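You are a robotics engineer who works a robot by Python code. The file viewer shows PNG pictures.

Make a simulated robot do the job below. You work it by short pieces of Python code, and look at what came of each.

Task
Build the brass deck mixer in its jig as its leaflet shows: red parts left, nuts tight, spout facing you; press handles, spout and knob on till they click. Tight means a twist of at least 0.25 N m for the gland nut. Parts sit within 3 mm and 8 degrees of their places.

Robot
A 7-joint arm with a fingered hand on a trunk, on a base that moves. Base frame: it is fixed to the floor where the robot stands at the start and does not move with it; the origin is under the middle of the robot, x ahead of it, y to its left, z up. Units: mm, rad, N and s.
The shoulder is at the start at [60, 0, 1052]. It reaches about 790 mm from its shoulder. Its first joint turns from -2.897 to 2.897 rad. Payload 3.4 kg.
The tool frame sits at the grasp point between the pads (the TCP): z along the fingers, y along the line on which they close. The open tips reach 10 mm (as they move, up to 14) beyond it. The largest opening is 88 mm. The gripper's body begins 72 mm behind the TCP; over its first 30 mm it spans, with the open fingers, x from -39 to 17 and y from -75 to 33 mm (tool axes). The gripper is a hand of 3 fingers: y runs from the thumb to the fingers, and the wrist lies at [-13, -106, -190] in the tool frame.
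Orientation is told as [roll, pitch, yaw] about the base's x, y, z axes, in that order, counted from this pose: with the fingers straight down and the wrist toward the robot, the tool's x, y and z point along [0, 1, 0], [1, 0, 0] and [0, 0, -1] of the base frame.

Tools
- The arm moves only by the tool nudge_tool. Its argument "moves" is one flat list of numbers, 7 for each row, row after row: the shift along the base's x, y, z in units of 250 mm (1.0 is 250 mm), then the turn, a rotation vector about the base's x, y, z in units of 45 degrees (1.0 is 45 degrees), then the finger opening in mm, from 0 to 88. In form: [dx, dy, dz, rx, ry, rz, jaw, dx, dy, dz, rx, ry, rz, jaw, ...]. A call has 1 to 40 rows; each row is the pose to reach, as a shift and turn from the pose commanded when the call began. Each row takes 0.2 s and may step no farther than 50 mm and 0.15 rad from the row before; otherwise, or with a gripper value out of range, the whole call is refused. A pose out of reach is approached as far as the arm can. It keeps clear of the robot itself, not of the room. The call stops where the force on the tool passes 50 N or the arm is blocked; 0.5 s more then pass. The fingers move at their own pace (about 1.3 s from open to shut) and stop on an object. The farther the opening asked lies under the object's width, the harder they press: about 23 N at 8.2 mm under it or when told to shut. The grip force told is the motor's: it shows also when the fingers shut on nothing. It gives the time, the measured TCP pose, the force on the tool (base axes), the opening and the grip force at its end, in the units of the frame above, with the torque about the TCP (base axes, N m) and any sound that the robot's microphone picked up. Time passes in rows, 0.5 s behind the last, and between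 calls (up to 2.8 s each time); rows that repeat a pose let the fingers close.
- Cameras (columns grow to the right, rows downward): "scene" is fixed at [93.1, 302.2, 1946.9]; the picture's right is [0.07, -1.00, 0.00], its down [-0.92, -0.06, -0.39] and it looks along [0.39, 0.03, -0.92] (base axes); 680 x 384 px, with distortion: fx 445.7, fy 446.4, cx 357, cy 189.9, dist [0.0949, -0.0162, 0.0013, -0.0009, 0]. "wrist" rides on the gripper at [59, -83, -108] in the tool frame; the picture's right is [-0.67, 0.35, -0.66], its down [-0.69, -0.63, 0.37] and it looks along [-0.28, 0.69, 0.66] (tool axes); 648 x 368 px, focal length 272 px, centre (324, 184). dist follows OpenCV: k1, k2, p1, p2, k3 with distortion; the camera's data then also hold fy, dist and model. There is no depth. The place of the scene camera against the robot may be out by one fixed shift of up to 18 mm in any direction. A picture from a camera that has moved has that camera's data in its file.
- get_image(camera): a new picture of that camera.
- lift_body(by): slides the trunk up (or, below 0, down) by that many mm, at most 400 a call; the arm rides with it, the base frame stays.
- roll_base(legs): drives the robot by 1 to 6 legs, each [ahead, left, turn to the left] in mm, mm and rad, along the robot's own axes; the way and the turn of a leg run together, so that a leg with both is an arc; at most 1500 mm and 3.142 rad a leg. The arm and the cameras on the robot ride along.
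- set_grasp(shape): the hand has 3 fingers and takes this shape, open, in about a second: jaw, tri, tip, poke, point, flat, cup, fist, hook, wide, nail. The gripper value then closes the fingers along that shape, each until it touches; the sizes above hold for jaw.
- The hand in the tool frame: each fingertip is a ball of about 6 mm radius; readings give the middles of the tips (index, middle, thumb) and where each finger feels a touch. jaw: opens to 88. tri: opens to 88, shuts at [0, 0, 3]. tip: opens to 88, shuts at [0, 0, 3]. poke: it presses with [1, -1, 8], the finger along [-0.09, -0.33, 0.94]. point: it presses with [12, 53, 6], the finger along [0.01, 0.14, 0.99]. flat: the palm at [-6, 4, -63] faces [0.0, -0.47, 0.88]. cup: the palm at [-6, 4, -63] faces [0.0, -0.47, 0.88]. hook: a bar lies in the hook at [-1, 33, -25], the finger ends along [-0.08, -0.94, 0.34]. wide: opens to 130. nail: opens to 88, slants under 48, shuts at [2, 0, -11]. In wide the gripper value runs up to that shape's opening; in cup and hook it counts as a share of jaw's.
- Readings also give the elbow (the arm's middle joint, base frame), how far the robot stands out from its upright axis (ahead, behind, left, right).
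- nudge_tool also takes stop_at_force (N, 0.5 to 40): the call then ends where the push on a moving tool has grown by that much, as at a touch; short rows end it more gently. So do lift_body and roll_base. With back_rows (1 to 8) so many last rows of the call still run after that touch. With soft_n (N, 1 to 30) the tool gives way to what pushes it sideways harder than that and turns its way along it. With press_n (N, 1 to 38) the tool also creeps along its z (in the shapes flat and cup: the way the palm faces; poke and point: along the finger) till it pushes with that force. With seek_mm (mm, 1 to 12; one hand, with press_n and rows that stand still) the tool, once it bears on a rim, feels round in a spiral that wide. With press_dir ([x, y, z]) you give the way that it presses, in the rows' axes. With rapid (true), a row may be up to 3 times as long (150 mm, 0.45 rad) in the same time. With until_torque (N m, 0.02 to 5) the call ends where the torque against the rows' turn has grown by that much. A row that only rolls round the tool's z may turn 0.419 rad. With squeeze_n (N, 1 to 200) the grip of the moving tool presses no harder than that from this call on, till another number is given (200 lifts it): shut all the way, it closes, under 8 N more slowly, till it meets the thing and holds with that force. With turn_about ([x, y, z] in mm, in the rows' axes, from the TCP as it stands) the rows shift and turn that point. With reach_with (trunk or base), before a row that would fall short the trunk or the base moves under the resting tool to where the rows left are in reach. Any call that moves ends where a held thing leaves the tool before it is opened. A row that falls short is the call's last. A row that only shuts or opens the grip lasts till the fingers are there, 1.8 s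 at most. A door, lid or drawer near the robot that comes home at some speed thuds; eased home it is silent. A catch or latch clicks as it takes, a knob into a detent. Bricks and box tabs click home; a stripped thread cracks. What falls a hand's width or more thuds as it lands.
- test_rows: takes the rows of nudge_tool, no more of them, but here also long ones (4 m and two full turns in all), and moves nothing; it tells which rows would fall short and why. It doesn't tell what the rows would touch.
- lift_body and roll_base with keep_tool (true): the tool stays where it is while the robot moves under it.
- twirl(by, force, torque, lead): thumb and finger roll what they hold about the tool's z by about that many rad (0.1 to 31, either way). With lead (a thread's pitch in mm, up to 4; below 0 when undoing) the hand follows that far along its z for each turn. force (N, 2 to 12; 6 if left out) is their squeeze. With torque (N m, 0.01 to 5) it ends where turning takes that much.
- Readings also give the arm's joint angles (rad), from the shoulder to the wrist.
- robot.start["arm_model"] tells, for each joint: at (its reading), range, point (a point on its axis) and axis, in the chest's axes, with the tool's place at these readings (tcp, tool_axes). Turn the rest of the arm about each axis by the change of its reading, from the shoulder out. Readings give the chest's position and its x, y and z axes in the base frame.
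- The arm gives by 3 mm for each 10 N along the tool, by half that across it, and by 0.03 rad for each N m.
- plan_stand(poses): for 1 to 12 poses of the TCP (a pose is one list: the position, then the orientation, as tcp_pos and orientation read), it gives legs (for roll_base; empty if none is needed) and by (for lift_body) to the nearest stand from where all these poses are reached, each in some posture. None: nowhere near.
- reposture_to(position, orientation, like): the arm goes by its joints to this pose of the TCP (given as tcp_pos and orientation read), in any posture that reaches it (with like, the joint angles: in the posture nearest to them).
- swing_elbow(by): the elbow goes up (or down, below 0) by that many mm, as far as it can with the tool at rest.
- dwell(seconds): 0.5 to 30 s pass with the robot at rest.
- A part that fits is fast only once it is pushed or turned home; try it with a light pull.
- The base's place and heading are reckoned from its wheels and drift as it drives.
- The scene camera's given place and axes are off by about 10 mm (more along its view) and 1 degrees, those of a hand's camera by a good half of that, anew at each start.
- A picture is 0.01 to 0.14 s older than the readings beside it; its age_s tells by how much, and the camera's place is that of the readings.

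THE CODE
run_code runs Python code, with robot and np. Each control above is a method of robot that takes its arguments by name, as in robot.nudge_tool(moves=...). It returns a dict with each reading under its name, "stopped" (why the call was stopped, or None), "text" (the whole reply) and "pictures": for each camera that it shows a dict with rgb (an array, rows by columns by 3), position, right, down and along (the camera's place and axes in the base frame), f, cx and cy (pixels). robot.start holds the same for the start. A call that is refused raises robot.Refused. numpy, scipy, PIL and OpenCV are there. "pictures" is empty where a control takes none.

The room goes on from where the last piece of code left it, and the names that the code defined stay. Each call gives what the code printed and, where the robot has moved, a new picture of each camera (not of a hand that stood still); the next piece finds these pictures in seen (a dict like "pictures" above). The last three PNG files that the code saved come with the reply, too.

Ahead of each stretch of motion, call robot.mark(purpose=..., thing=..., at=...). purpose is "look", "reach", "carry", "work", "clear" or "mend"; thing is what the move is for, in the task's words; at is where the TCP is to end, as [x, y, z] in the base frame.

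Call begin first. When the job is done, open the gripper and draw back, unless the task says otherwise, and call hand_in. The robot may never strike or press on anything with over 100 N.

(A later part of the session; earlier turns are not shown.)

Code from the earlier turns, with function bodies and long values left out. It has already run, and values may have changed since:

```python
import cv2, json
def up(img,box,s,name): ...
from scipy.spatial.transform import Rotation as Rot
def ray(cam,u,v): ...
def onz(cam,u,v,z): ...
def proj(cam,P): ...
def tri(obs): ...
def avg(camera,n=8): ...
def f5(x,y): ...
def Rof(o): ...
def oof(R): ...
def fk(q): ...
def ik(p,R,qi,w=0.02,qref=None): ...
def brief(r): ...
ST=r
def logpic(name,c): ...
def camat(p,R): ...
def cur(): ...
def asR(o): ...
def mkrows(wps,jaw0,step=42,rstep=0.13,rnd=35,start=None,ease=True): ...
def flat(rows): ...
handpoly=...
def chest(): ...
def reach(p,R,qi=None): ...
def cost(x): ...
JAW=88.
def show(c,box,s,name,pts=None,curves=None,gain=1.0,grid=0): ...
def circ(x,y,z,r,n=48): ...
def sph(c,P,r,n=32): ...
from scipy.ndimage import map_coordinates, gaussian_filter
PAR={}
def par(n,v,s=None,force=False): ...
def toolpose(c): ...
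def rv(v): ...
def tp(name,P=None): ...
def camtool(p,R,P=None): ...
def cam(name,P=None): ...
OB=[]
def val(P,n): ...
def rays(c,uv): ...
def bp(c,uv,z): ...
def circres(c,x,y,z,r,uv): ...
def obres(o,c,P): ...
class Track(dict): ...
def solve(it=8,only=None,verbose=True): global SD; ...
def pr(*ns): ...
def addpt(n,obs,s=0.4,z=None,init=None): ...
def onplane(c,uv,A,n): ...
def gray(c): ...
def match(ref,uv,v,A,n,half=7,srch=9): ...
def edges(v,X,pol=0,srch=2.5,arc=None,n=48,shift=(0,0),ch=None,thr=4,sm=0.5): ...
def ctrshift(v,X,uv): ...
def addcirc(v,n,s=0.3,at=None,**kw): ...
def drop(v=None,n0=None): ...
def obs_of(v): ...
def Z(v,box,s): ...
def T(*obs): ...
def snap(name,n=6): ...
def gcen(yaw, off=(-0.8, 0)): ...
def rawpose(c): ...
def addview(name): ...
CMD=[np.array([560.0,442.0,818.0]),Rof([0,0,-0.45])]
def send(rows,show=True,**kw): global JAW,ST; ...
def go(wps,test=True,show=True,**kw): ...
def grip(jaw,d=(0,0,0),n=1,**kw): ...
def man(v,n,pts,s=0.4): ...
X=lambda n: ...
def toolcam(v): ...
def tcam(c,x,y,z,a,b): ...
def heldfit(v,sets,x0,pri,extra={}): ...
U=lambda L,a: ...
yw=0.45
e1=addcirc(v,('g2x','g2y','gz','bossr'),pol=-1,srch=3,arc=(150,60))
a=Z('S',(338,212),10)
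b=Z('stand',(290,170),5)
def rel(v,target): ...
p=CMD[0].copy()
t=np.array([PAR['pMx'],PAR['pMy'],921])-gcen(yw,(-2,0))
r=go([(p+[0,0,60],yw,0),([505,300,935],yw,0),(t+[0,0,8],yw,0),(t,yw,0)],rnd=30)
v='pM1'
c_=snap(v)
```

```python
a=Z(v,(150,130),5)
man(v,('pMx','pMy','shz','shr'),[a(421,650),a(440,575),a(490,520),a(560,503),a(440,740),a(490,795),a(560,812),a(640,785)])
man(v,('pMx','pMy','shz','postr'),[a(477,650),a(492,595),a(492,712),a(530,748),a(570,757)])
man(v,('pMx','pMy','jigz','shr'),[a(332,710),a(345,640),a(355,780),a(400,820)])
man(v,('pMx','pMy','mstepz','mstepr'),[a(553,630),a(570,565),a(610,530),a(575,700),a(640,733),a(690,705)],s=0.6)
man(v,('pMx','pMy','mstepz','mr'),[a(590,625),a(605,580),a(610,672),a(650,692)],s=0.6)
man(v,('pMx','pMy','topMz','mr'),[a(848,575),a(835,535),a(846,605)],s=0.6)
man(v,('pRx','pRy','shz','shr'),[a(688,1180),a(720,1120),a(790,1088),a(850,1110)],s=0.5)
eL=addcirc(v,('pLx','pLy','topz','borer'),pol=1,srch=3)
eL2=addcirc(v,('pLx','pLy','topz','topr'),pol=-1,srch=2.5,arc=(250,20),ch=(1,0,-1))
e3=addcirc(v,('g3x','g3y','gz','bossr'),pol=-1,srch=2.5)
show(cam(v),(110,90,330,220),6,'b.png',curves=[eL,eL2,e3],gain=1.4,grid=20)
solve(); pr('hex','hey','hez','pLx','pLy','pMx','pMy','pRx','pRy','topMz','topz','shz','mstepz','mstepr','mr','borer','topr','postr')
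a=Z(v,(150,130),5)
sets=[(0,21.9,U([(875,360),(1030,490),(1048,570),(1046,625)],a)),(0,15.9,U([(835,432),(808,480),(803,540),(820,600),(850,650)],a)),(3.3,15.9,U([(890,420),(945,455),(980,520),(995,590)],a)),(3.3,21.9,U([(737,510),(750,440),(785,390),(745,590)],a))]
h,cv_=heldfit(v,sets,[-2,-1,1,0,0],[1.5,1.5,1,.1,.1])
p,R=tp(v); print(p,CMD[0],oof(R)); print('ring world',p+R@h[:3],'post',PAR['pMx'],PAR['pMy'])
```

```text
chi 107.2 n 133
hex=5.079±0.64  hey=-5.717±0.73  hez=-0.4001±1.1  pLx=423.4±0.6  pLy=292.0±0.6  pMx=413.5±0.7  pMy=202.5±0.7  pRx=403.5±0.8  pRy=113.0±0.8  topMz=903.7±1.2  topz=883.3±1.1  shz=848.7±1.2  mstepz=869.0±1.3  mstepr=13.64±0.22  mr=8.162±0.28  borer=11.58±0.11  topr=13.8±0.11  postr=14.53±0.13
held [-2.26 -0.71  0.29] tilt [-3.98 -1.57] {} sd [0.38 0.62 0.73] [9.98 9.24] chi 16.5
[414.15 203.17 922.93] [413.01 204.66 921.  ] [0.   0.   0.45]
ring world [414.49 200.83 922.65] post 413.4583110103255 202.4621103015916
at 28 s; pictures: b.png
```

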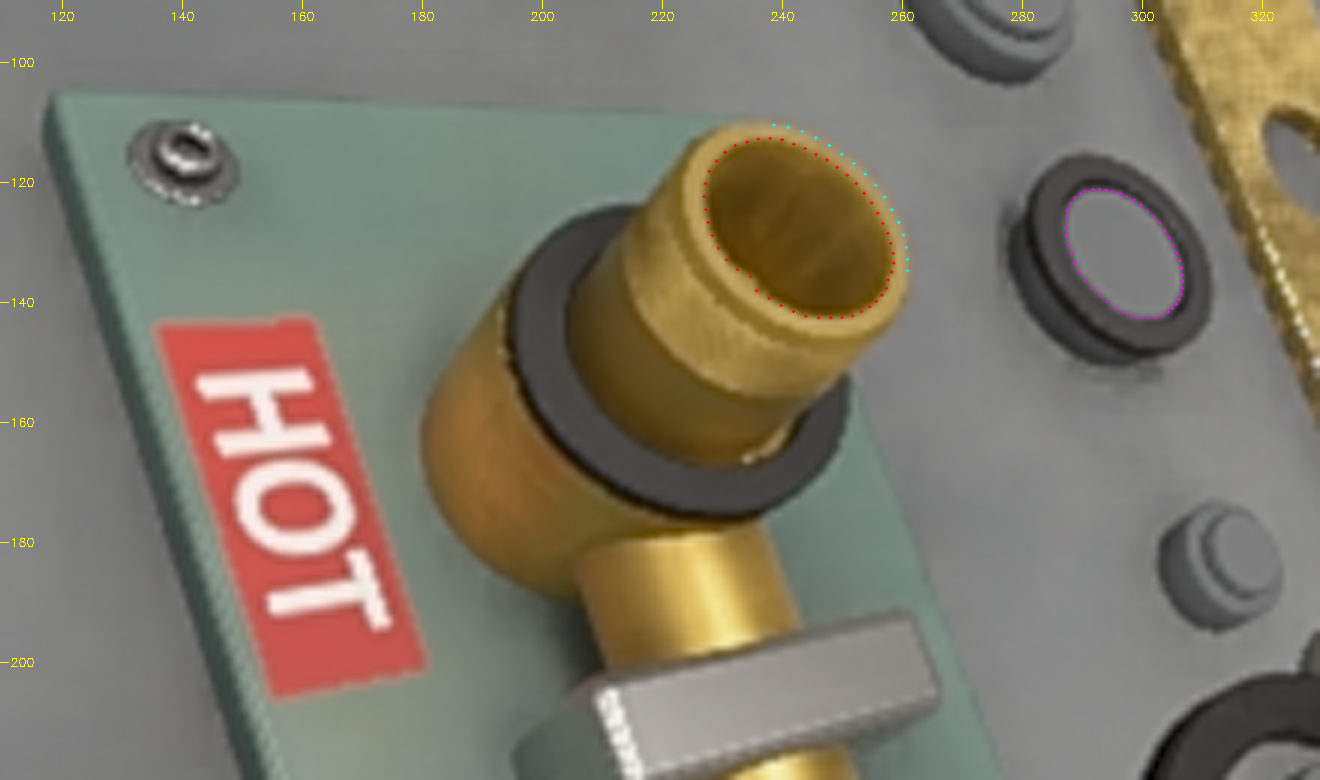

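```python
t=CMD[0]+[-1.0,1.6,0]
r=go([(np.r_[t[:2],880],yw,0)],step=20,show=False)
r=go([(np.r_[t[:2],851],yw,0)],step=10,stop_at_force=3.5)
c_=snap('pM2')
show(c_,(240,170,400,330),6,'a.png',gain=1.6,curves=[proj(c_,circ(*X(n),n=90)) for n in [('pMx','pMy','shz','shr')]])
```

```text
stop: stopped in row 3: the force on the tool changed by as much as was asked; the commanded pose now lies on the row's line, as far along as the tool got | t 30.7 tcp [412.8, 204.0, 869.7] o [0.001, 0.008, 0.448] F [2.1, 0.6, -0.6] T [0.0, 0.02, 0.04] gap 37.3 gf 7.8
    fingertips: [[5.1, 24.0, 2.5], [-9.2, 25.0, 3.4], [-0.4, -26.1, 3.0]] | touch: [[4.0, 21.1, 3.4], [-8.0, 21.1, 3.0], [-0.5, -21.9, 3.1]] | stopped in row 3: the force on the tool changed by as much as was asked; the commanded pose now lies on the row's line, as far along as the tool got
at 31 s; pictures: scene, wrist, a.png
```

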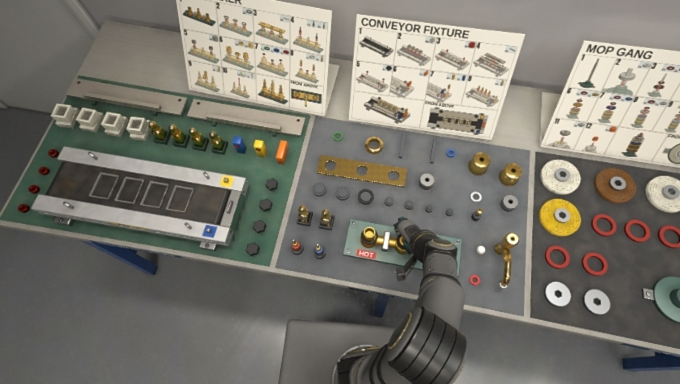

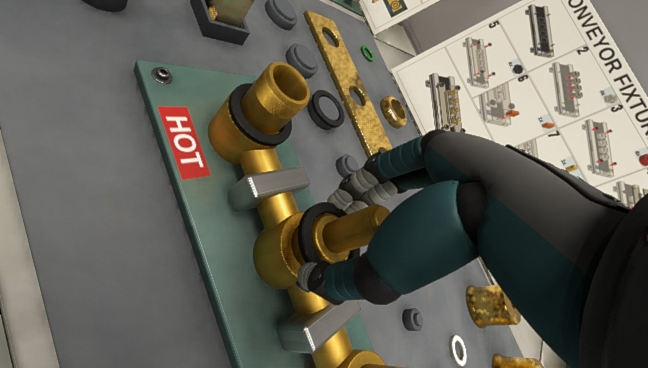

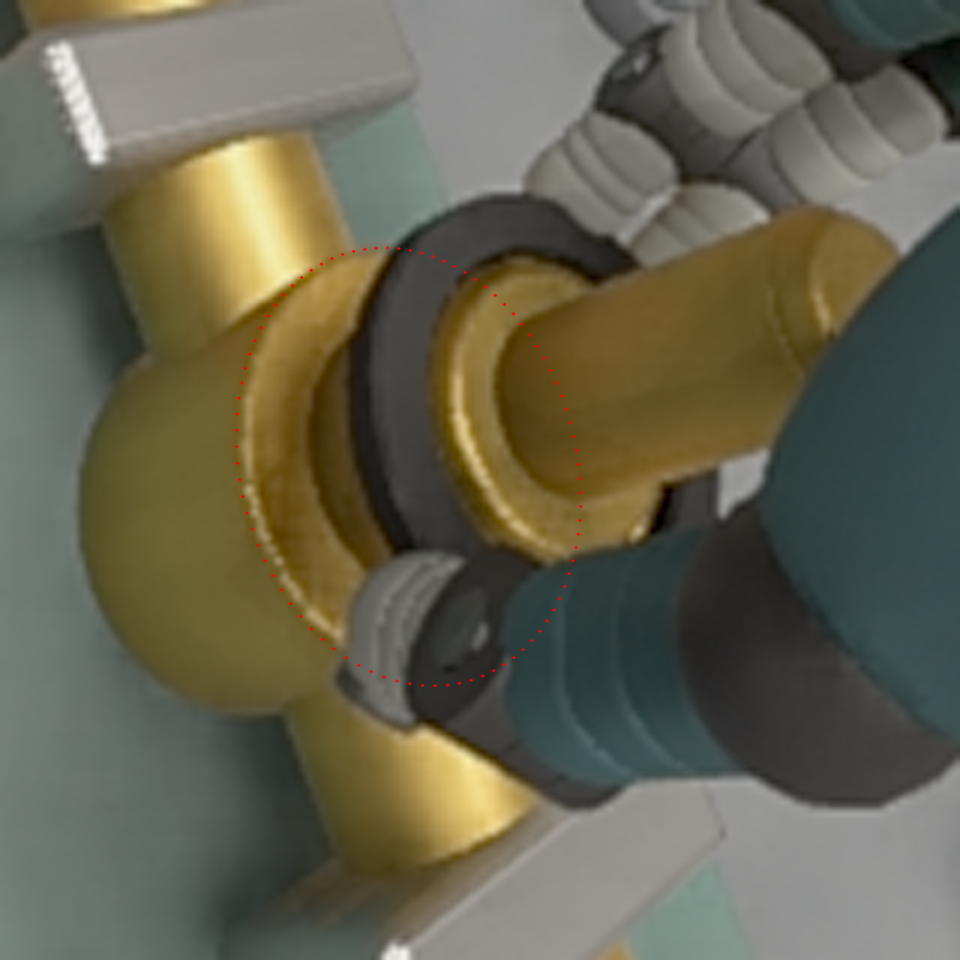

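```python
def send(rows,show=True,**kw):
    global ST,JAW
    rows=np.array(rows)
    r=robot.nudge_tool(moves=flat(rows),**kw); ST=r; JAW=float(rows[-1][6])
    m=np.array(r['tcp_pos'],float); Rl=rv(rows[-1][3:6]*np.pi/4)@CMD[1]
    if 'soft_n' in kw or 'seek_mm' in kw:
        CMD[0]=m; CMD[1]=Rof(r['orientation']) if 'soft_n' in kw else Rl
    elif r['stopped']:
        Pp=np.vstack([np.zeros(7),rows]); s=np.linspace(0,len(rows),len(rows)*50+1); Q=np.stack([np.interp(s,np.arange(len(Pp)),Pp[:,k]) for k in range(6)],1)
        mr=Rot.from_matrix(Rof(r['orientation'])@CMD[1].T).as_rotvec()
        i=np.argmin(np.linalg.norm(CMD[0]+Q[:,:3]*250-m,axis=1)+150*np.linalg.norm(Q[:,3:]*np.pi/4-mr,axis=1))
        CMD[0]=CMD[0]+Q[i,:3]*250; CMD[1]=rv(Q[i,3:]*np.pi/4)@CMD[1]
        if 'press_n' in kw: CMD[0][2]=m[2]
    else:
        CMD[0]=CMD[0]+rows[-1][:3]*250; CMD[1]=Rl
        if 'press_n' in kw: CMD[0][2]=m[2]
    if show:
        brief(r)
        ex=[l for l in r['text'].split('\n') if not l.startswith(('time_s','tcp_pos','orientation','wrist_force','ft_torque','finger_gap','finger_force','shape','joint angles','elbow','trunk travel','robot x','stands out','chest','joints allow','stopped in'))]
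        print('   ',' | '.join(ex),'| CMD',CMD[0])
    return r
CMD[0]=np.r_[t[:2],869.7]
r=go([(np.r_[t[:2]+[0.7,0.1],851.5],yw,0)],step=8,stop_at_force=4)
c_=snap('pM3')
show(c_,(240,170,400,330),6,'a.png',gain=1.6,curves=[proj(c_,circ(*X(n),n=90)) for n in [('pMx','pMy','shz','shr')]])
```

```text
stop: None | t 32.1 tcp [414.2, 204.9, 854.0] o [0.002, 0.005, 0.446] F [0.3, 0.4, 1.5] T [-0.01, -0.02, 0.01] gap 37.2 gf 8.1
    fingertips: [[4.0, 23.1, 3.3], [-8.6, 24.1, 2.9], [-0.5, -27.4, 1.8]] | touch: [[4.4, 20.8, 4.2], [-8.0, 21.0, 2.6], [-0.2, -21.6, 1.9]] | CMD [412.71 206.36 851.5 ]
at 32 s; pictures: scene, wrist, a.png
```

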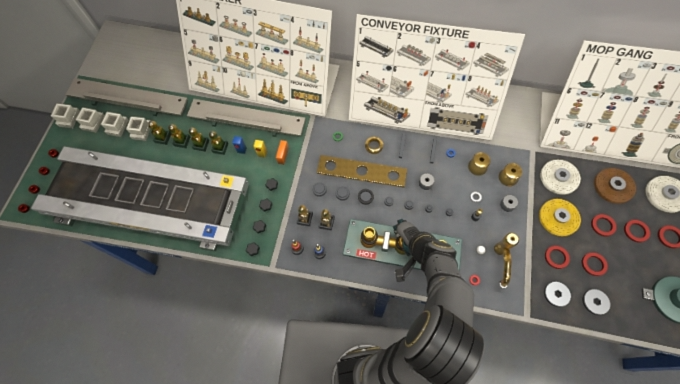

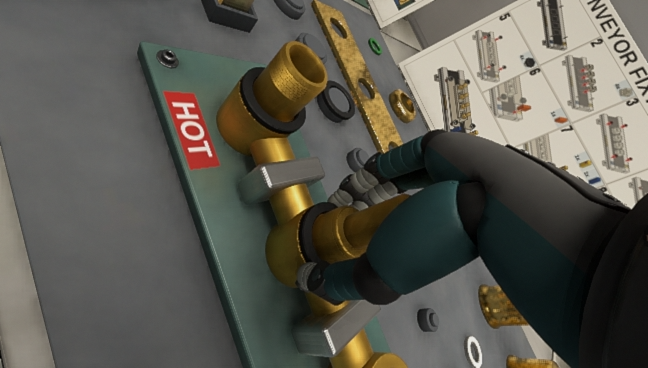

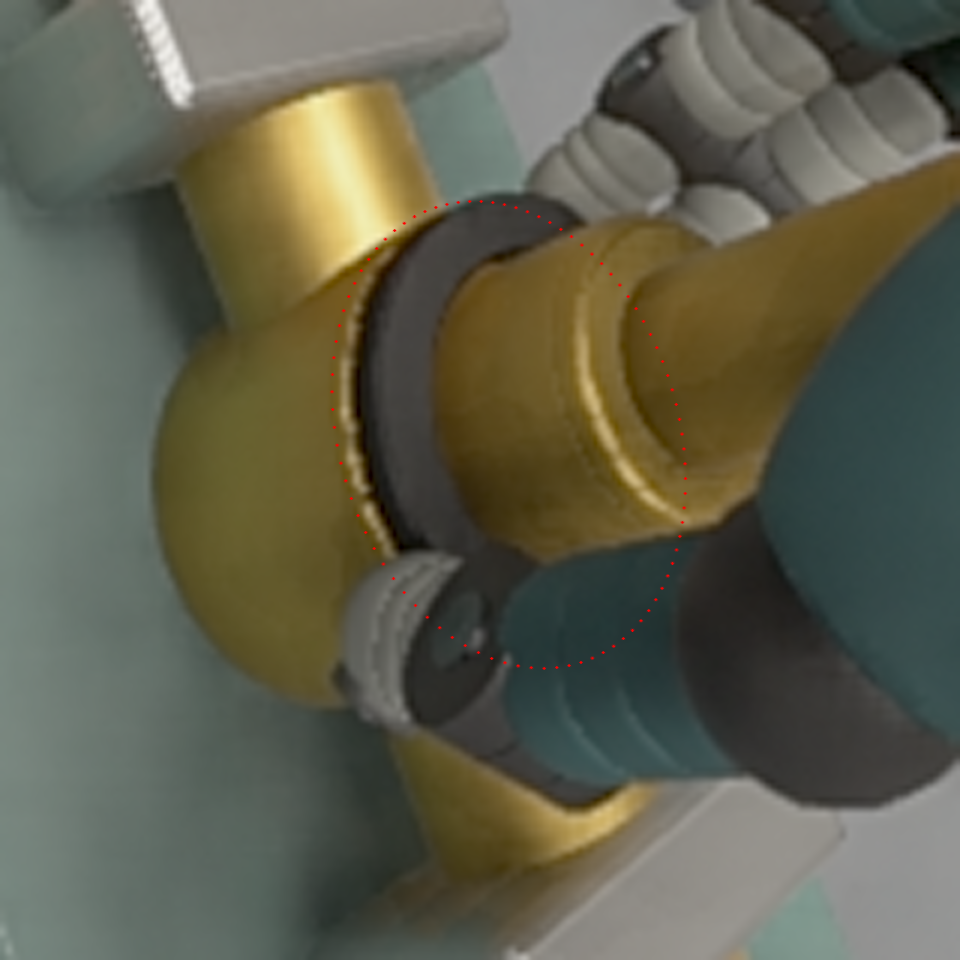

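```python
print(ST['elbow'],ST['joint angles'])
CMD[0]=CMD[0]+[0.9,-1.3,2.0]
robot.mark(purpose='clear',thing='gasket',at=[413,205,935])
r=grip(56,show=False)
robot.mark(purpose='reach',thing='gasket',at=[547,311,819])
p=CMD[0].copy(); y0=yw; yw=0.15
t=np.array([PAR['g3x'],PAR['g3y'],819.0])-gcen(yw,(-2,-0.3))
r=go([(np.r_[p[:2],945],y0,56),(np.r_[t[:2]+[-10,-5],915],yw,56),(np.r_[t[:2],838],yw,56)],rnd=25)
v='g3near';c_=snap(v)
e1=addcirc(v,('g3x','g3y','gz','bossr'),pol=-1,srch=3,arc=(150,60))
solve(it=4); print(tp(v)[0],CMD[0])
show(cam(v),(130,130,450,368),4,'a.png',curves=[proj(cam(v),circ(PAR[g+'x'],PAR[g+'y'],PAR['gz'],PAR['bossr'])) for g in ['g2','g3']]+[e1],gain=1.4,grid=20)
```

```text
[139.8, 184.0, 1291.4] [1.332, 0.319, 0.852, 2.423, 1.141, 0.318, -2.063]
stop: None | t 35.9 tcp [545.4, 310.9, 837.3] o [-0.001, 0.006, 0.151] F [0.4, 0.0, -0.2] T [-0.05, -0.05, -0.04] gap 55.6 gf 0.0
    fingertips: [[5.1, 33.0, 3.0], [-9.0, 34.4, 3.3], [-0.8, -35.8, 1.6]] | CMD [546.29 310.78 838.  ]
chi 108.7 n 134
[545.4  310.3  836.95] [546.29 310.78 838.  ]
at 36 s; pictures: scene, wrist, a.png
```

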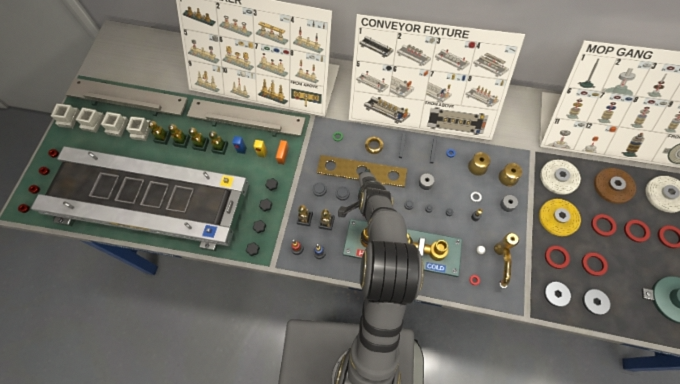

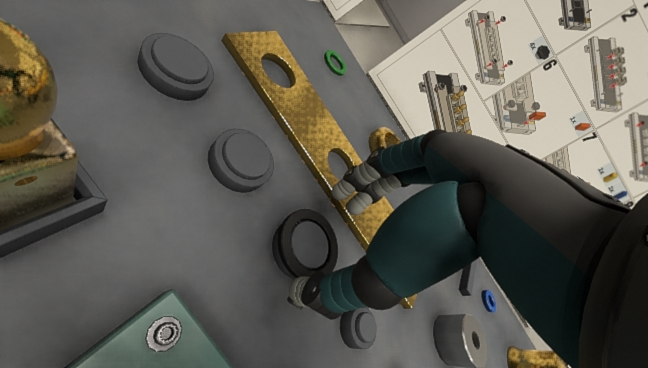

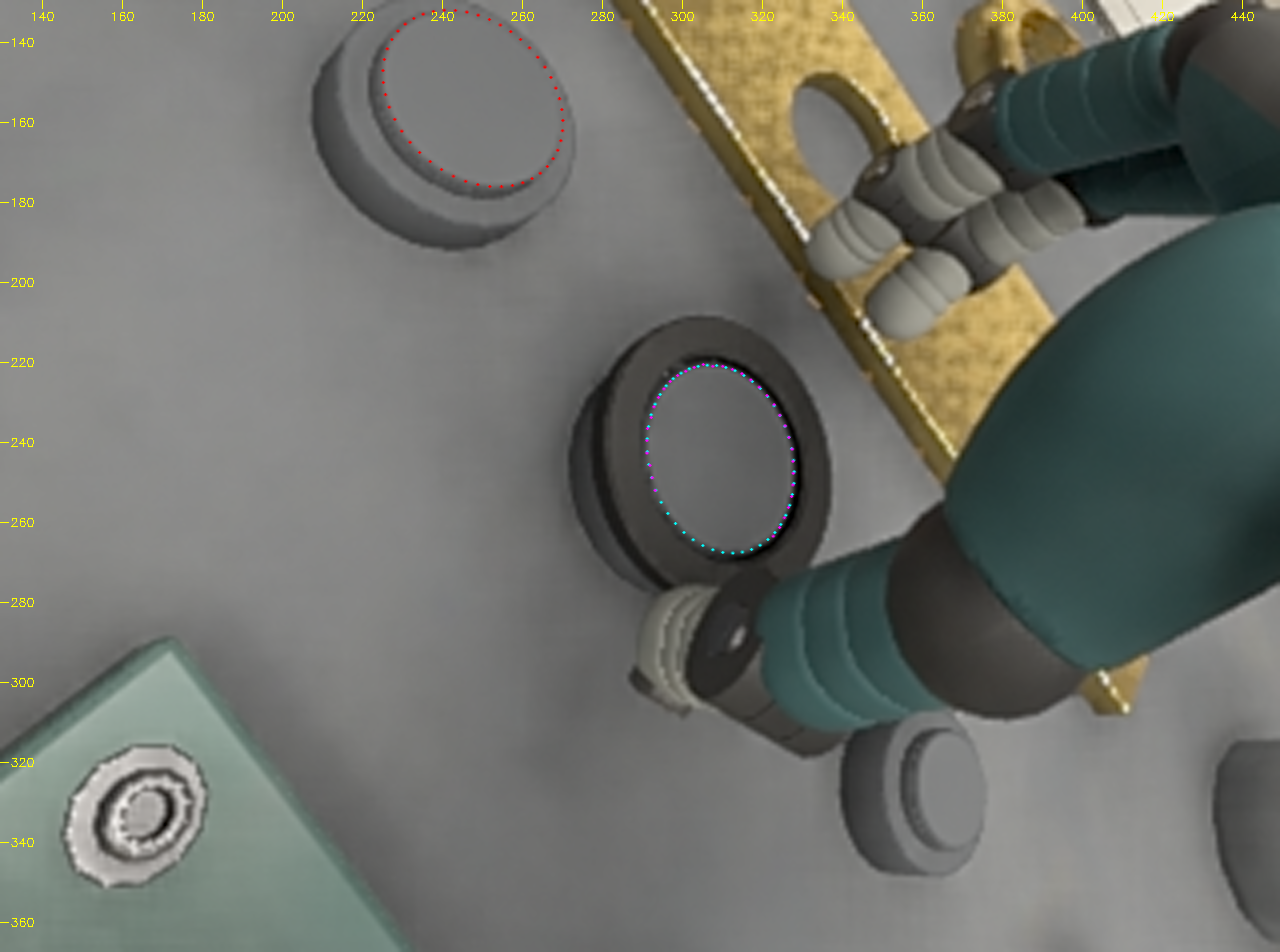

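```python
t=rel(v,np.array([PAR['g3x'],PAR['g3y'],818.8])-gcen(yw,(-2,-0.3)))
r=go([(t,yw,56)],step=12,show=False)
r=grip(0,squeeze_n=8)
assert 35<r['finger_gap']<42
robot.mark(purpose='carry',thing='gasket',at=[404,115,853])
p=CMD[0].copy()
t=np.array([PAR['pRx'],PAR['pRy'],900])-gcen(yw,(-2.2,-0.5))
r=go([(p+[0,0,70],yw,0),([490,200,930],yw,0),(t+[0,0,22],yw,0),(t,yw,0)],rnd=30); print(t,r['joint angles'])
v='pR1'; c_=snap(v)
show(c_,(150,130,420,368),5,'a.png',curves=[proj(c_,circ(*X(n),n=70)) for n in [('pRx','pRy','shz','shr'),('pRx','pRy','topz','topr'),('pRx','pRy','jigz','shr'),('pMx','pMy','mstepz','mstepr')]],gain=1.5,grid=20)
```

```text
stop: None | t 38.8 tcp [547.2, 311.5, 819.0] o [-0.001, 0.005, 0.149] F [0.1, -0.1, 0.0] T [0.01, -0.04, 0.03] gap 38.3 gf 6.7
    mean force: [0.16, -0.02, -0.06] | fingertips: [[5.9, 23.2, 3.0], [-8.5, 23.8, 2.9], [-0.6, -26.8, 2.4]] | touch: [[5.9, 19.5, 2.9], [-8.3, 20.2, 2.6], [0.0, -23.7, 1.8]] | CMD [547.28 311.28 819.85]
stop: None | t 41.5 tcp [403.1, 116.0, 899.0] o [-0.001, 0.005, 0.149] F [-0.2, -0.8, 0.1] T [0.01, 0.0, -0.01] gap 36.6 gf 8.1
    fingertips: [[5.9, 23.2, 3.0], [-10.2, 23.4, 3.2], [-0.6, -26.8, 2.4]] | touch: [[4.6, 20.6, 3.3], [-8.5, 21.0, 3.4], [-0.1, -21.8, 2.3]] | CMD [403.74 115.23 900.  ]
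[403.74 115.23 900.  ] [2.007, 0.398, 1.356, 2.351, 0.353, 0.293, -1.222]
at 42 s; pictures: scene, wrist, a.png
```

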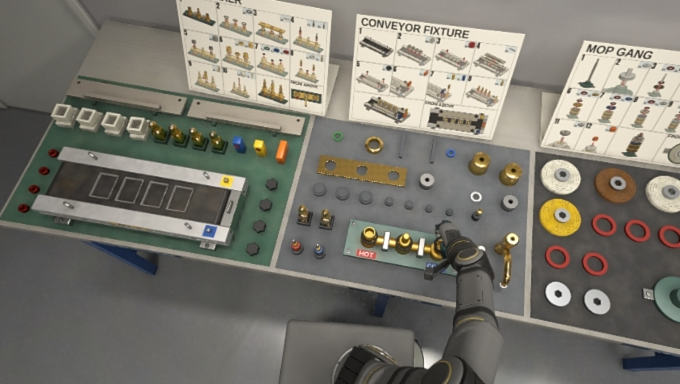

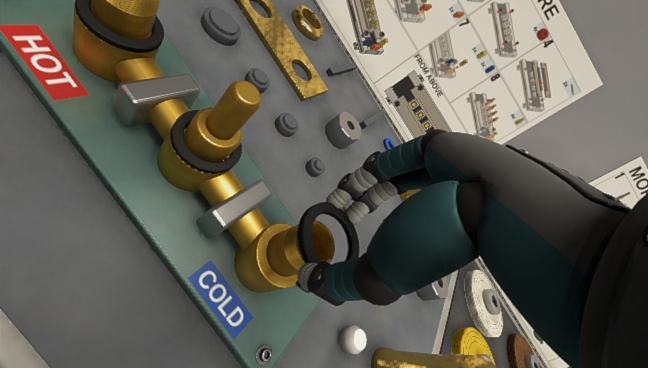

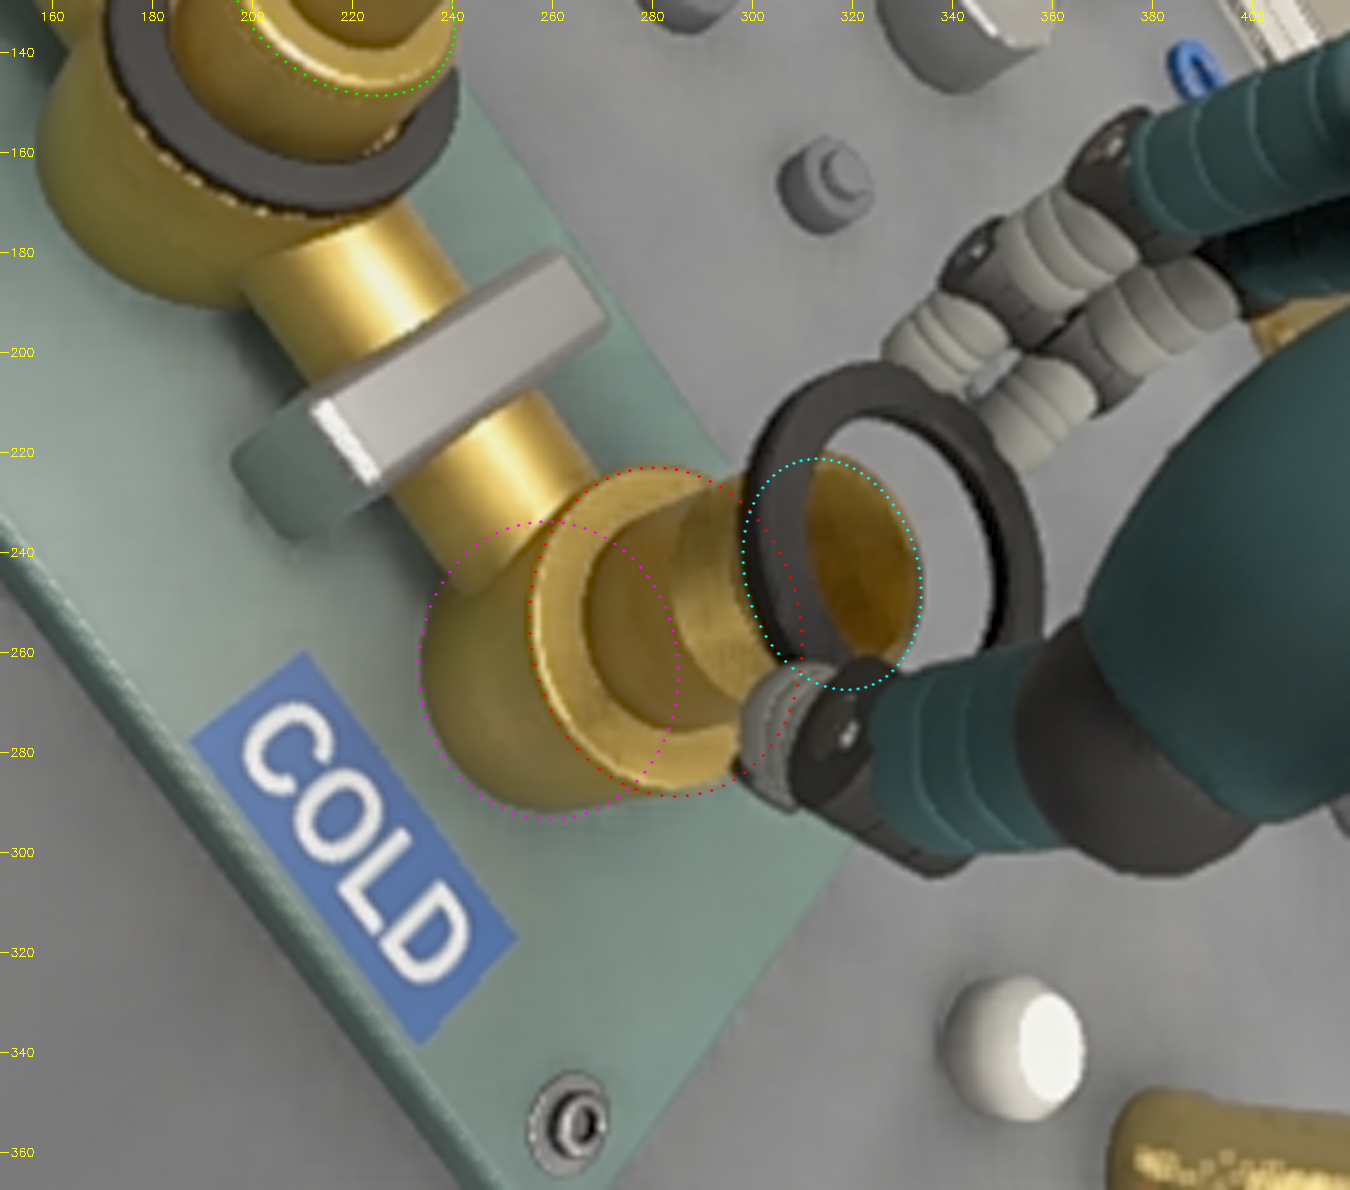

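```python
def segedges(v,A,B,srch=2.5,ch=None,pol=0,t0=0.12,t1=0.88,n=10,thr=5,mask=True,shift=(0,0)):
    c=cam(v) if isinstance(v,str) else v; I=c['fl'].mean(2) if ch is None else c['fl']@np.array(ch,float)
    ts=np.linspace(t0,t1,n); uv=proj(c,np.array(A)+np.outer(ts,np.array(B)-A))+shift; d=uv[-1]-uv[0]; d/=np.linalg.norm(d); m=np.array([d[1],-d[0]])
    s=np.arange(-srch-1,srch+1.01,0.1); out=[]
    for q in uv:
        if not(3<q[0]<I.shape[1]-4 and 3<q[1]<I.shape[0]-4): continue
        if mask and I.shape[1]==648 and cv2.pointPolygonTest(handpoly,tuple(map(float,q)),True)>-4: continue
        pr_=np.mean([map_coordinates(I,[q[1]+s*m[1]+k*d[1],q[0]+s*m[0]+k*d[0]],order=3,mode='nearest') for k in (-1,0,1)],0)
        g=np.gradient(gaussian_filter(pr_,3),0.1); g=np.abs(g) if pol==0 else g*pol; i=10+np.argmax(g[10:-10])
        if g[i]>thr and 10<i<len(s)-11: out.append(q+s[i]*m)
    return np.array(out).reshape(-1,2)
def segres(c,A,B,uv):
    a_,b_=proj(c,[A,B]); d=(b_-a_)/np.linalg.norm(b_-a_); return (uv-a_)@np.array([d[1],-d[0]])
def addseg(v,fA,fB,s=0.3,tag='seg',**kw):
    e=segedges(v,fA(PAR),fB(PAR),**kw)
    if len(e)>=3: OB.append(dict(k='fn',v=v,n=(tag,),uv=e,f=lambda P,c:segres(c,fA(P),fB(P),e)/(s*np.sqrt(len(e)/2))))
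    return e
def ja(P): return np.arctan2(P['pRx']-P['pLx'],P['pLy']-P['pRy'])
def jpt(P,n,u,w,z): a=ja(P); return np.array([P[n+'x']+u*np.cos(a)-w*np.sin(a),P[n+'y']+u*np.sin(a)+w*np.cos(a),z])
par('lw',25);par('lh',9)
def labels(v,srch=2.5):
    es=[]
    for n,ch in(('hot',(1,-1,0)),('cold',(-.5,-.5,1))):
        cs=[(1,1),(1,-1),(-1,-1),(-1,1)]
        for i in range(4):
            f=lambda k,n=n:(lambda P:jpt(P,n,cs[k][0]*P['lh'],cs[k][1]*P['lw'],P['jigz']))
            es.append(addseg(v,f(i),f((i+1)%4),ch=ch,srch=srch,tag='lab',thr=8,n=8))
    return np.vstack(es)
a=Z(v,(150,130),5)
print([bp(cam(v),a(*q)[1:],PAR['jigz'])[0] for q in [(305,650),(519,937),(422,1047),(188,738)]],PAR['coldx'],PAR['coldy'],ja(PAR))
man(v,('pRx','pRy','shz','shr'),[a(531,620),a(548,530),a(600,480),a(660,463),a(555,710),a(610,772),a(680,793)])
man(v,('pRx','pRy','shz','postr'),[a(584,610),a(600,545),a(605,685),a(650,723),a(690,730)])
man(v,('pRx','pRy','topz','topr'),[a(830,453),a(880,485),a(915,545),a(922,600),a(908,655)])
man(v,('pMx','pMy','mstepz','mstepr'),[a(255,10),a(305,70),a(375,95),a(430,72),a(455,20)],s=0.7)
addpt('cold',[a(361,842)],z='jigz',s=0.6)
solve(it=4)
```

```text
[array([377.96, 141.19, 816.37]), array([372.79,  91.49, 816.37]), array([355.04,  93.28, 816.37]), array([360.39, 143.33, 816.37])] 365.68638710841657 117.65515001370049 -0.11094671804628048
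chi 124.2 n 139
at 42 s; pictures: none, as the robot has not moved
```

```python
for vv in ['pL1','pL2','pM1','pM2','pM3','pR1']:
    e=labels(vv,srch=3); print(vv,len(e))
solve(it=5); pr('hex','hey','hez','hrx','hry','hrz','hf');pr('pLx','pLy','pMx','pMy','pRx','pRy','topMz','topz','shz','jigz','lw','lh')
show(cam(v),(0,0,330,368),3,'a.png',curves=[e]+[proj(cam(v),circ(*X(n),n=70)) for n in [('pRx','pRy','shz','shr'),('pRx','pRy','topz','topr'),('pMx','pMy','topMz','mr')]],gain=1.3)
sets=[(0,21.9,U([(875,360),(1030,500),(1045,580),(1042,635)],a)),(0,15.9,U([(840,432),(813,480),(806,540),(823,600),(850,645)],a)),(3.3,15.9,U([(890,420),(945,455),(980,520),(993,590)],a)),(3.3,21.9,U([(741,520),(753,440),(787,390),(749,590)],a))]
h,cv_=heldfit(v,sets,[-2,-1,1,0,0],[1.5,1.5,1,.1,.1])
p,R=tp(v); print(p,CMD[0],oof(R)); print('ring world',p+R@h[:3],'post',PAR['pRx'],PAR['pRy'])
```

```text
pL1 22
pL2 10
pM1 32
pM2 32
pM3 32
pR1 62
chi 135.4 n 163
hex=5.245±0.6  hey=-5.553±0.65  hez=-0.3833±1.1  hrx=0.003081±0.0014  hry=5.737e-05±0.00097  hrz=-0.009936±0.0013  hf=-0.0005446±0.0021
pLx=423.9±0.5  pLy=292.1±0.5  pMx=414.0±0.5  pMy=202.7±0.5  pRx=404.1±0.6  pRy=113.3±0.6  topMz=903.8±1.1  topz=883.4±1.0  shz=848.7±1.1  jigz=816.1±1.1  lw=25.02±0.07  lh=9.02±0.043
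held [-2.39 -0.12  0.64] tilt [ 3.04 22.52] {} sd [0.37 0.61 0.71] [9.64 9.98] chi 19.3
[402.39 115.75 898.82] [403.74 115.23 900.  ] [-0.    0.    0.15]
ring world [402.62 113.37 898.18] post 404.0916529435829 113.26975271516793
at 42 s; pictures: a.png
```

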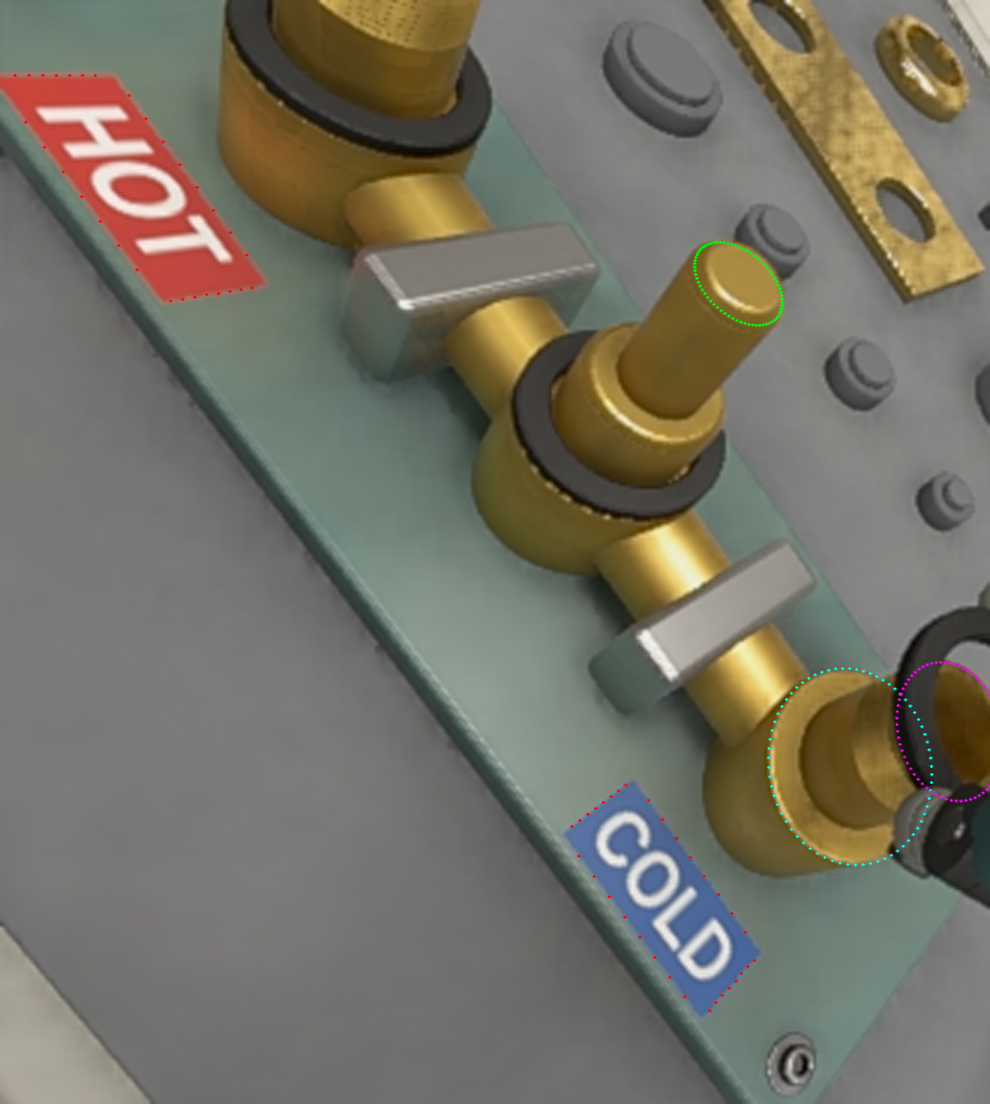

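```python
t=CMD[0]+[1.5,-0.1,0]
r=go([(np.r_[t[:2],890],yw,0),(np.r_[t[:2],853.8],yw,0)],step=10,stop_at_force=4.5,rnd=2)
c_=snap('pR2')
show(c_,(240,170,400,330),6,'a.png',gain=1.6,curves=[proj(c_,circ(*X(n),n=90)) for n in [('pRx','pRy','shz','shr')]])
```

```text
stop: None | t 43.8 tcp [405.0, 115.7, 854.1] o [-0.001, 0.005, 0.149] F [-0.2, 0.0, 2.0] T [-0.03, -0.04, -0.03] gap 36.6 gf 8.3
    fingertips: [[5.9, 23.2, 3.0], [-10.2, 23.4, 3.2], [-0.6, -26.8, 2.4]] | touch: [[4.3, 19.9, 3.4], [-8.3, 20.2, 3.9], [0.2, -22.0, 2.7]] | CMD [405.24 115.13 853.8 ]
at 44 s; pictures: scene, wrist, a.png
```

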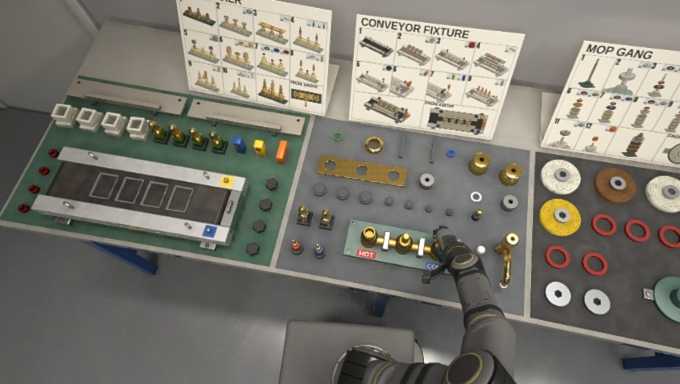

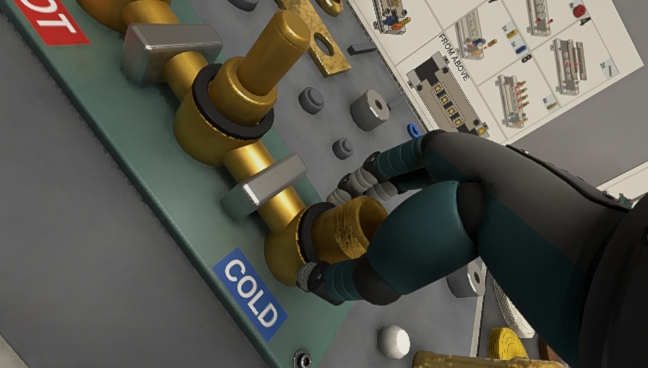

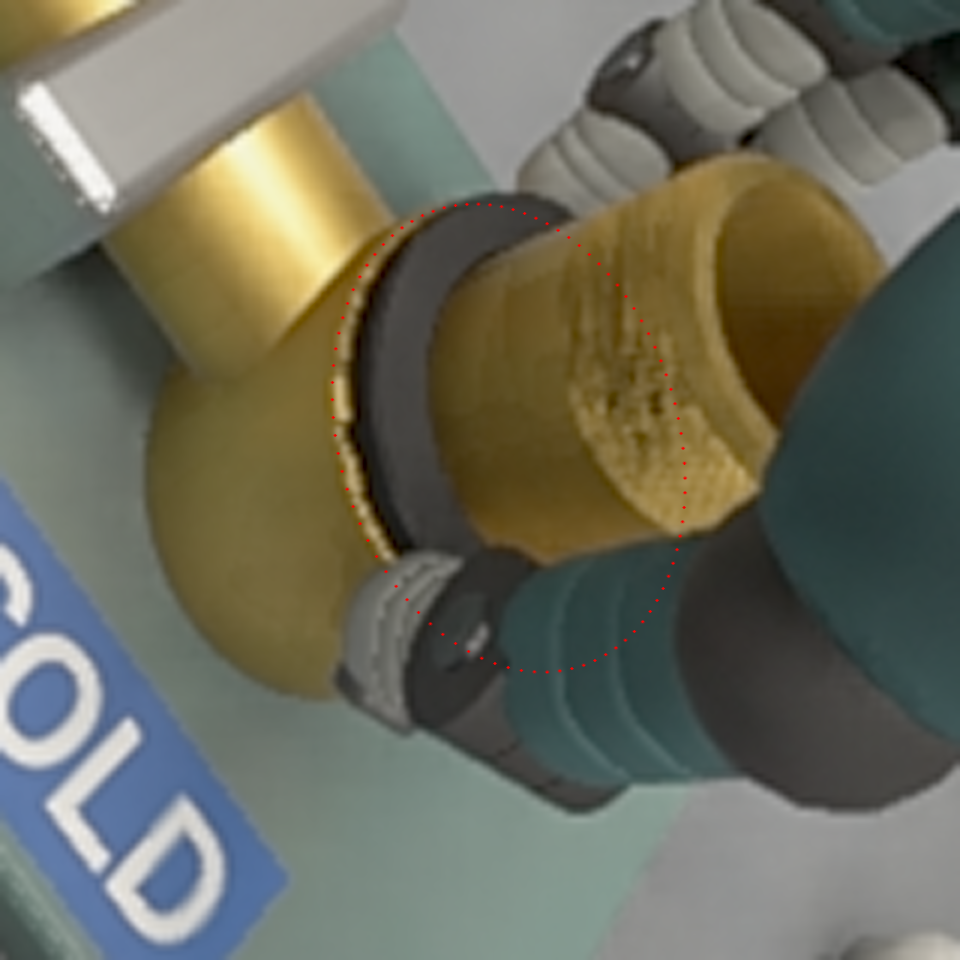

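```python
par('Px',PAR['hMx']);par('Py',PAR['hMy']);par('Pa',-0.11);par('Pl',116);par('Pw',25);par('Phr',15.7);par('Pth',6)
print([ (n,round(PAR[n+'x'],1),round(PAR[n+'y'],1)) for n in ['hL','hM','hR','cBL','cBR','cFL']],PAR['plz'])
def ppt(P,u,w,dz=0): a=P['Pa']; return np.array([P['Px']+u*np.cos(a)-w*np.sin(a),P['Py']+u*np.sin(a)+w*np.cos(a),P['plz']-dz])
go([([405,115,940],0.15,58),([414,205,935],-0.111,58),([414,205,857],-0.111,58)],test='only')
for dz in [0,-80,-120,60]:
    out=[]
    for z in [925,890,857]:
        q,e=ik(np.array([414,205,z])-chest()-[0,0,dz],Rof([0,0,-0.111]),np.array([0.3,0,0,2.4,0,0.5,0])); out.append((round(q[3],2),round(e,1)))
    print(dz,out)
c_=cam('g3near')
show(c_,(210,20,430,320),4,'a.png',gain=1.3,pts=proj(c_,[ppt(PAR,u*25,w*116,dz) for u in(-1,1) for w in(-1,1) for dz in (0,6)]),curves=[proj(c_,circ(*ppt(PAR,0,w),15.7)) for w in(-90,0,90)])
```

```text
[('hL', np.float64(634.8), np.float64(415.7)), ('hM', np.float64(626.5), np.float64(325.9)), ('hR', np.float64(618.0), np.float64(235.7)), ('cBL', np.float64(665.8), np.float64(447.4)), ('cBR', np.float64(642.4), np.float64(198.7)), ('cFL', np.float64(610.1), np.float64(453.0))] 811.5752687376836
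TEST: 8 every row is in reach
fingertips at the last pose, as now bent (base frame): [[438.0, 209.0, 853.0], [437.0, 193.0, 853.0], [387.0, 209.0, 854.0]]
0 [(np.float64(2.55), np.float64(0.2)), (np.float64(2.55), np.float64(5.1)), (np.float64(2.55), np.float64(6.5))]
-80 [(np.float64(2.42), np.float64(0.0)), (np.float64(2.49), np.float64(0.0)), (np.float64(2.53), np.float64(0.0))]
-120 [(np.float64(2.32), np.float64(0.0)), (np.float64(2.41), np.float64(0.0)), (np.float64(2.47), np.float64(0.0))]
60 [(np.float64(2.55), np.float64(6.4)), (np.float64(2.55), np.float64(5.2)), (np.float64(2.55), np.float64(0.2))]
at 44 s; pictures: scene, wrist, a.png
```

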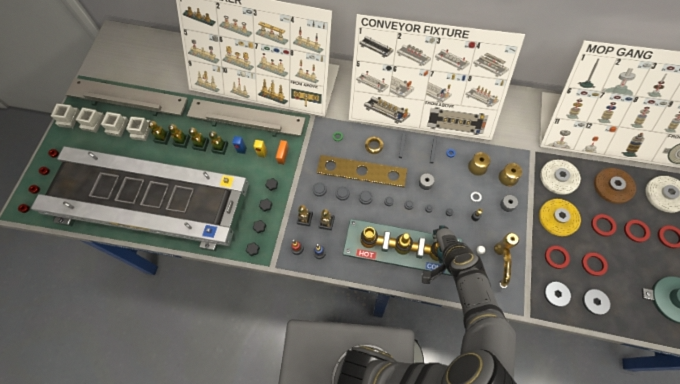

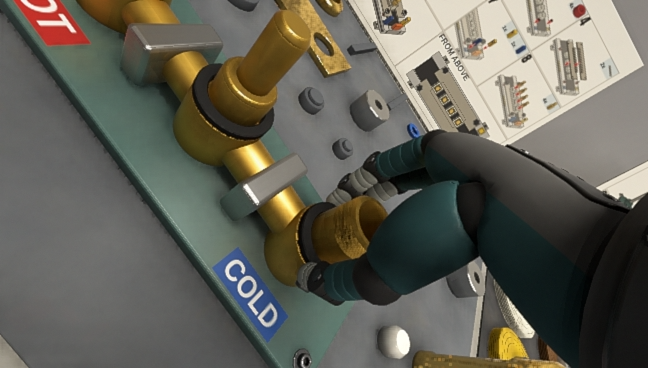

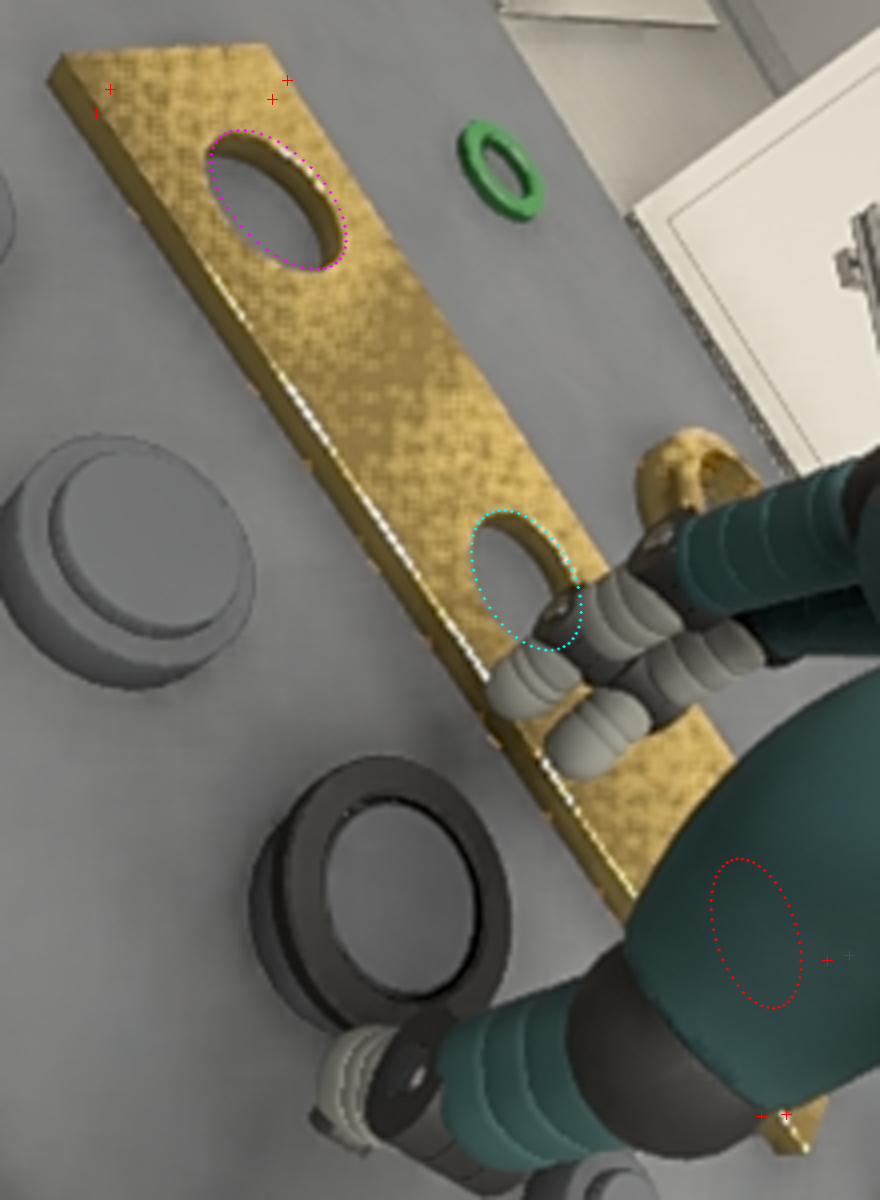

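```python
PAR.update(Pl=125,Pw=28,Pa=-0.0935,Px=626.4,Py=325.7)
YB=(1,0.3,-1.3)
def plate_obs(v,srch=2.5,left=True,right=False):
    es=[]
    for w0,w1 in((1,0.1),(0.1,-1)):
        es.append(addseg(v,lambda P,w=w0:ppt(P,P['Pw'],w*P['Pl']),lambda P,w=w1:ppt(P,P['Pw'],w*P['Pl']),ch=YB,srch=srch,tag='pl',thr=10,n=14,t0=.05,t1=.95))
        es.append(addseg(v,lambda P,w=w0:ppt(P,-P['Pw'],w*P['Pl'],P['Pth']),lambda P,w=w1:ppt(P,-P['Pw'],w*P['Pl'],P['Pth']),srch=srch,tag='pl',thr=6,n=14,t0=.05,t1=.95,pol=-1,ch=(0,0,1)))
    if left: es.append(addseg(v,lambda P:ppt(P,P['Pw'],P['Pl']),lambda P:ppt(P,-P['Pw'],P['Pl']),ch=YB,srch=srch,tag='pl',thr=10))
    if right: es.append(addseg(v,lambda P:ppt(P,P['Pw'],-P['Pl']),lambda P:ppt(P,-P['Pw'],-P['Pl']),ch=YB,srch=srch,tag='pl',thr=10))
    return np.vstack(es)
for n,w in(('hL',90),('hM',0),('hR',-90)):
    OB.append(dict(k='fn',v=None,n=('plh',),f=lambda P,c,n=n,w=w:(ppt(P,0,w)[:2]-[P[n+'x'],P[n+'y']])/0.3))
for n,u,w in(('cBL',1,1),('cBR',1,-1),('cFL',-1,1)):
    OB.append(dict(k='fn',v=None,n=('plh',),f=lambda P,c,n=n,u=u,w=w:(ppt(P,u*P['Pw'],w*P['Pl'])[:2]-[P[n+'x'],P[n+'y']])/0.7))
e1=plate_obs('g3near'); e2=plate_obs('pL1',left=False,right=True); e3=plate_obs('g1near',left=False)
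solve(it=5); pr('Px','Py','Pa','Pl','Pw','Pth','plz')
show(cam('g3near'),(210,20,430,320),3,'a.png',gain=1.3,curves=[e1]); show(cam('pL1'),(0,0,330,140),4,'b.png',gain=1.3,curves=[e2])
```

```text
chi 140.9 n 180
Px=626.4±0.6  Py=325.8±0.6  Pa=-0.09452±0.0021  Pl=124.7±0.4  Pw=27.81±0.32  Pth=7.389±0.58  plz=811.6±1.1
at 44 s; pictures: a.png, b.png
```

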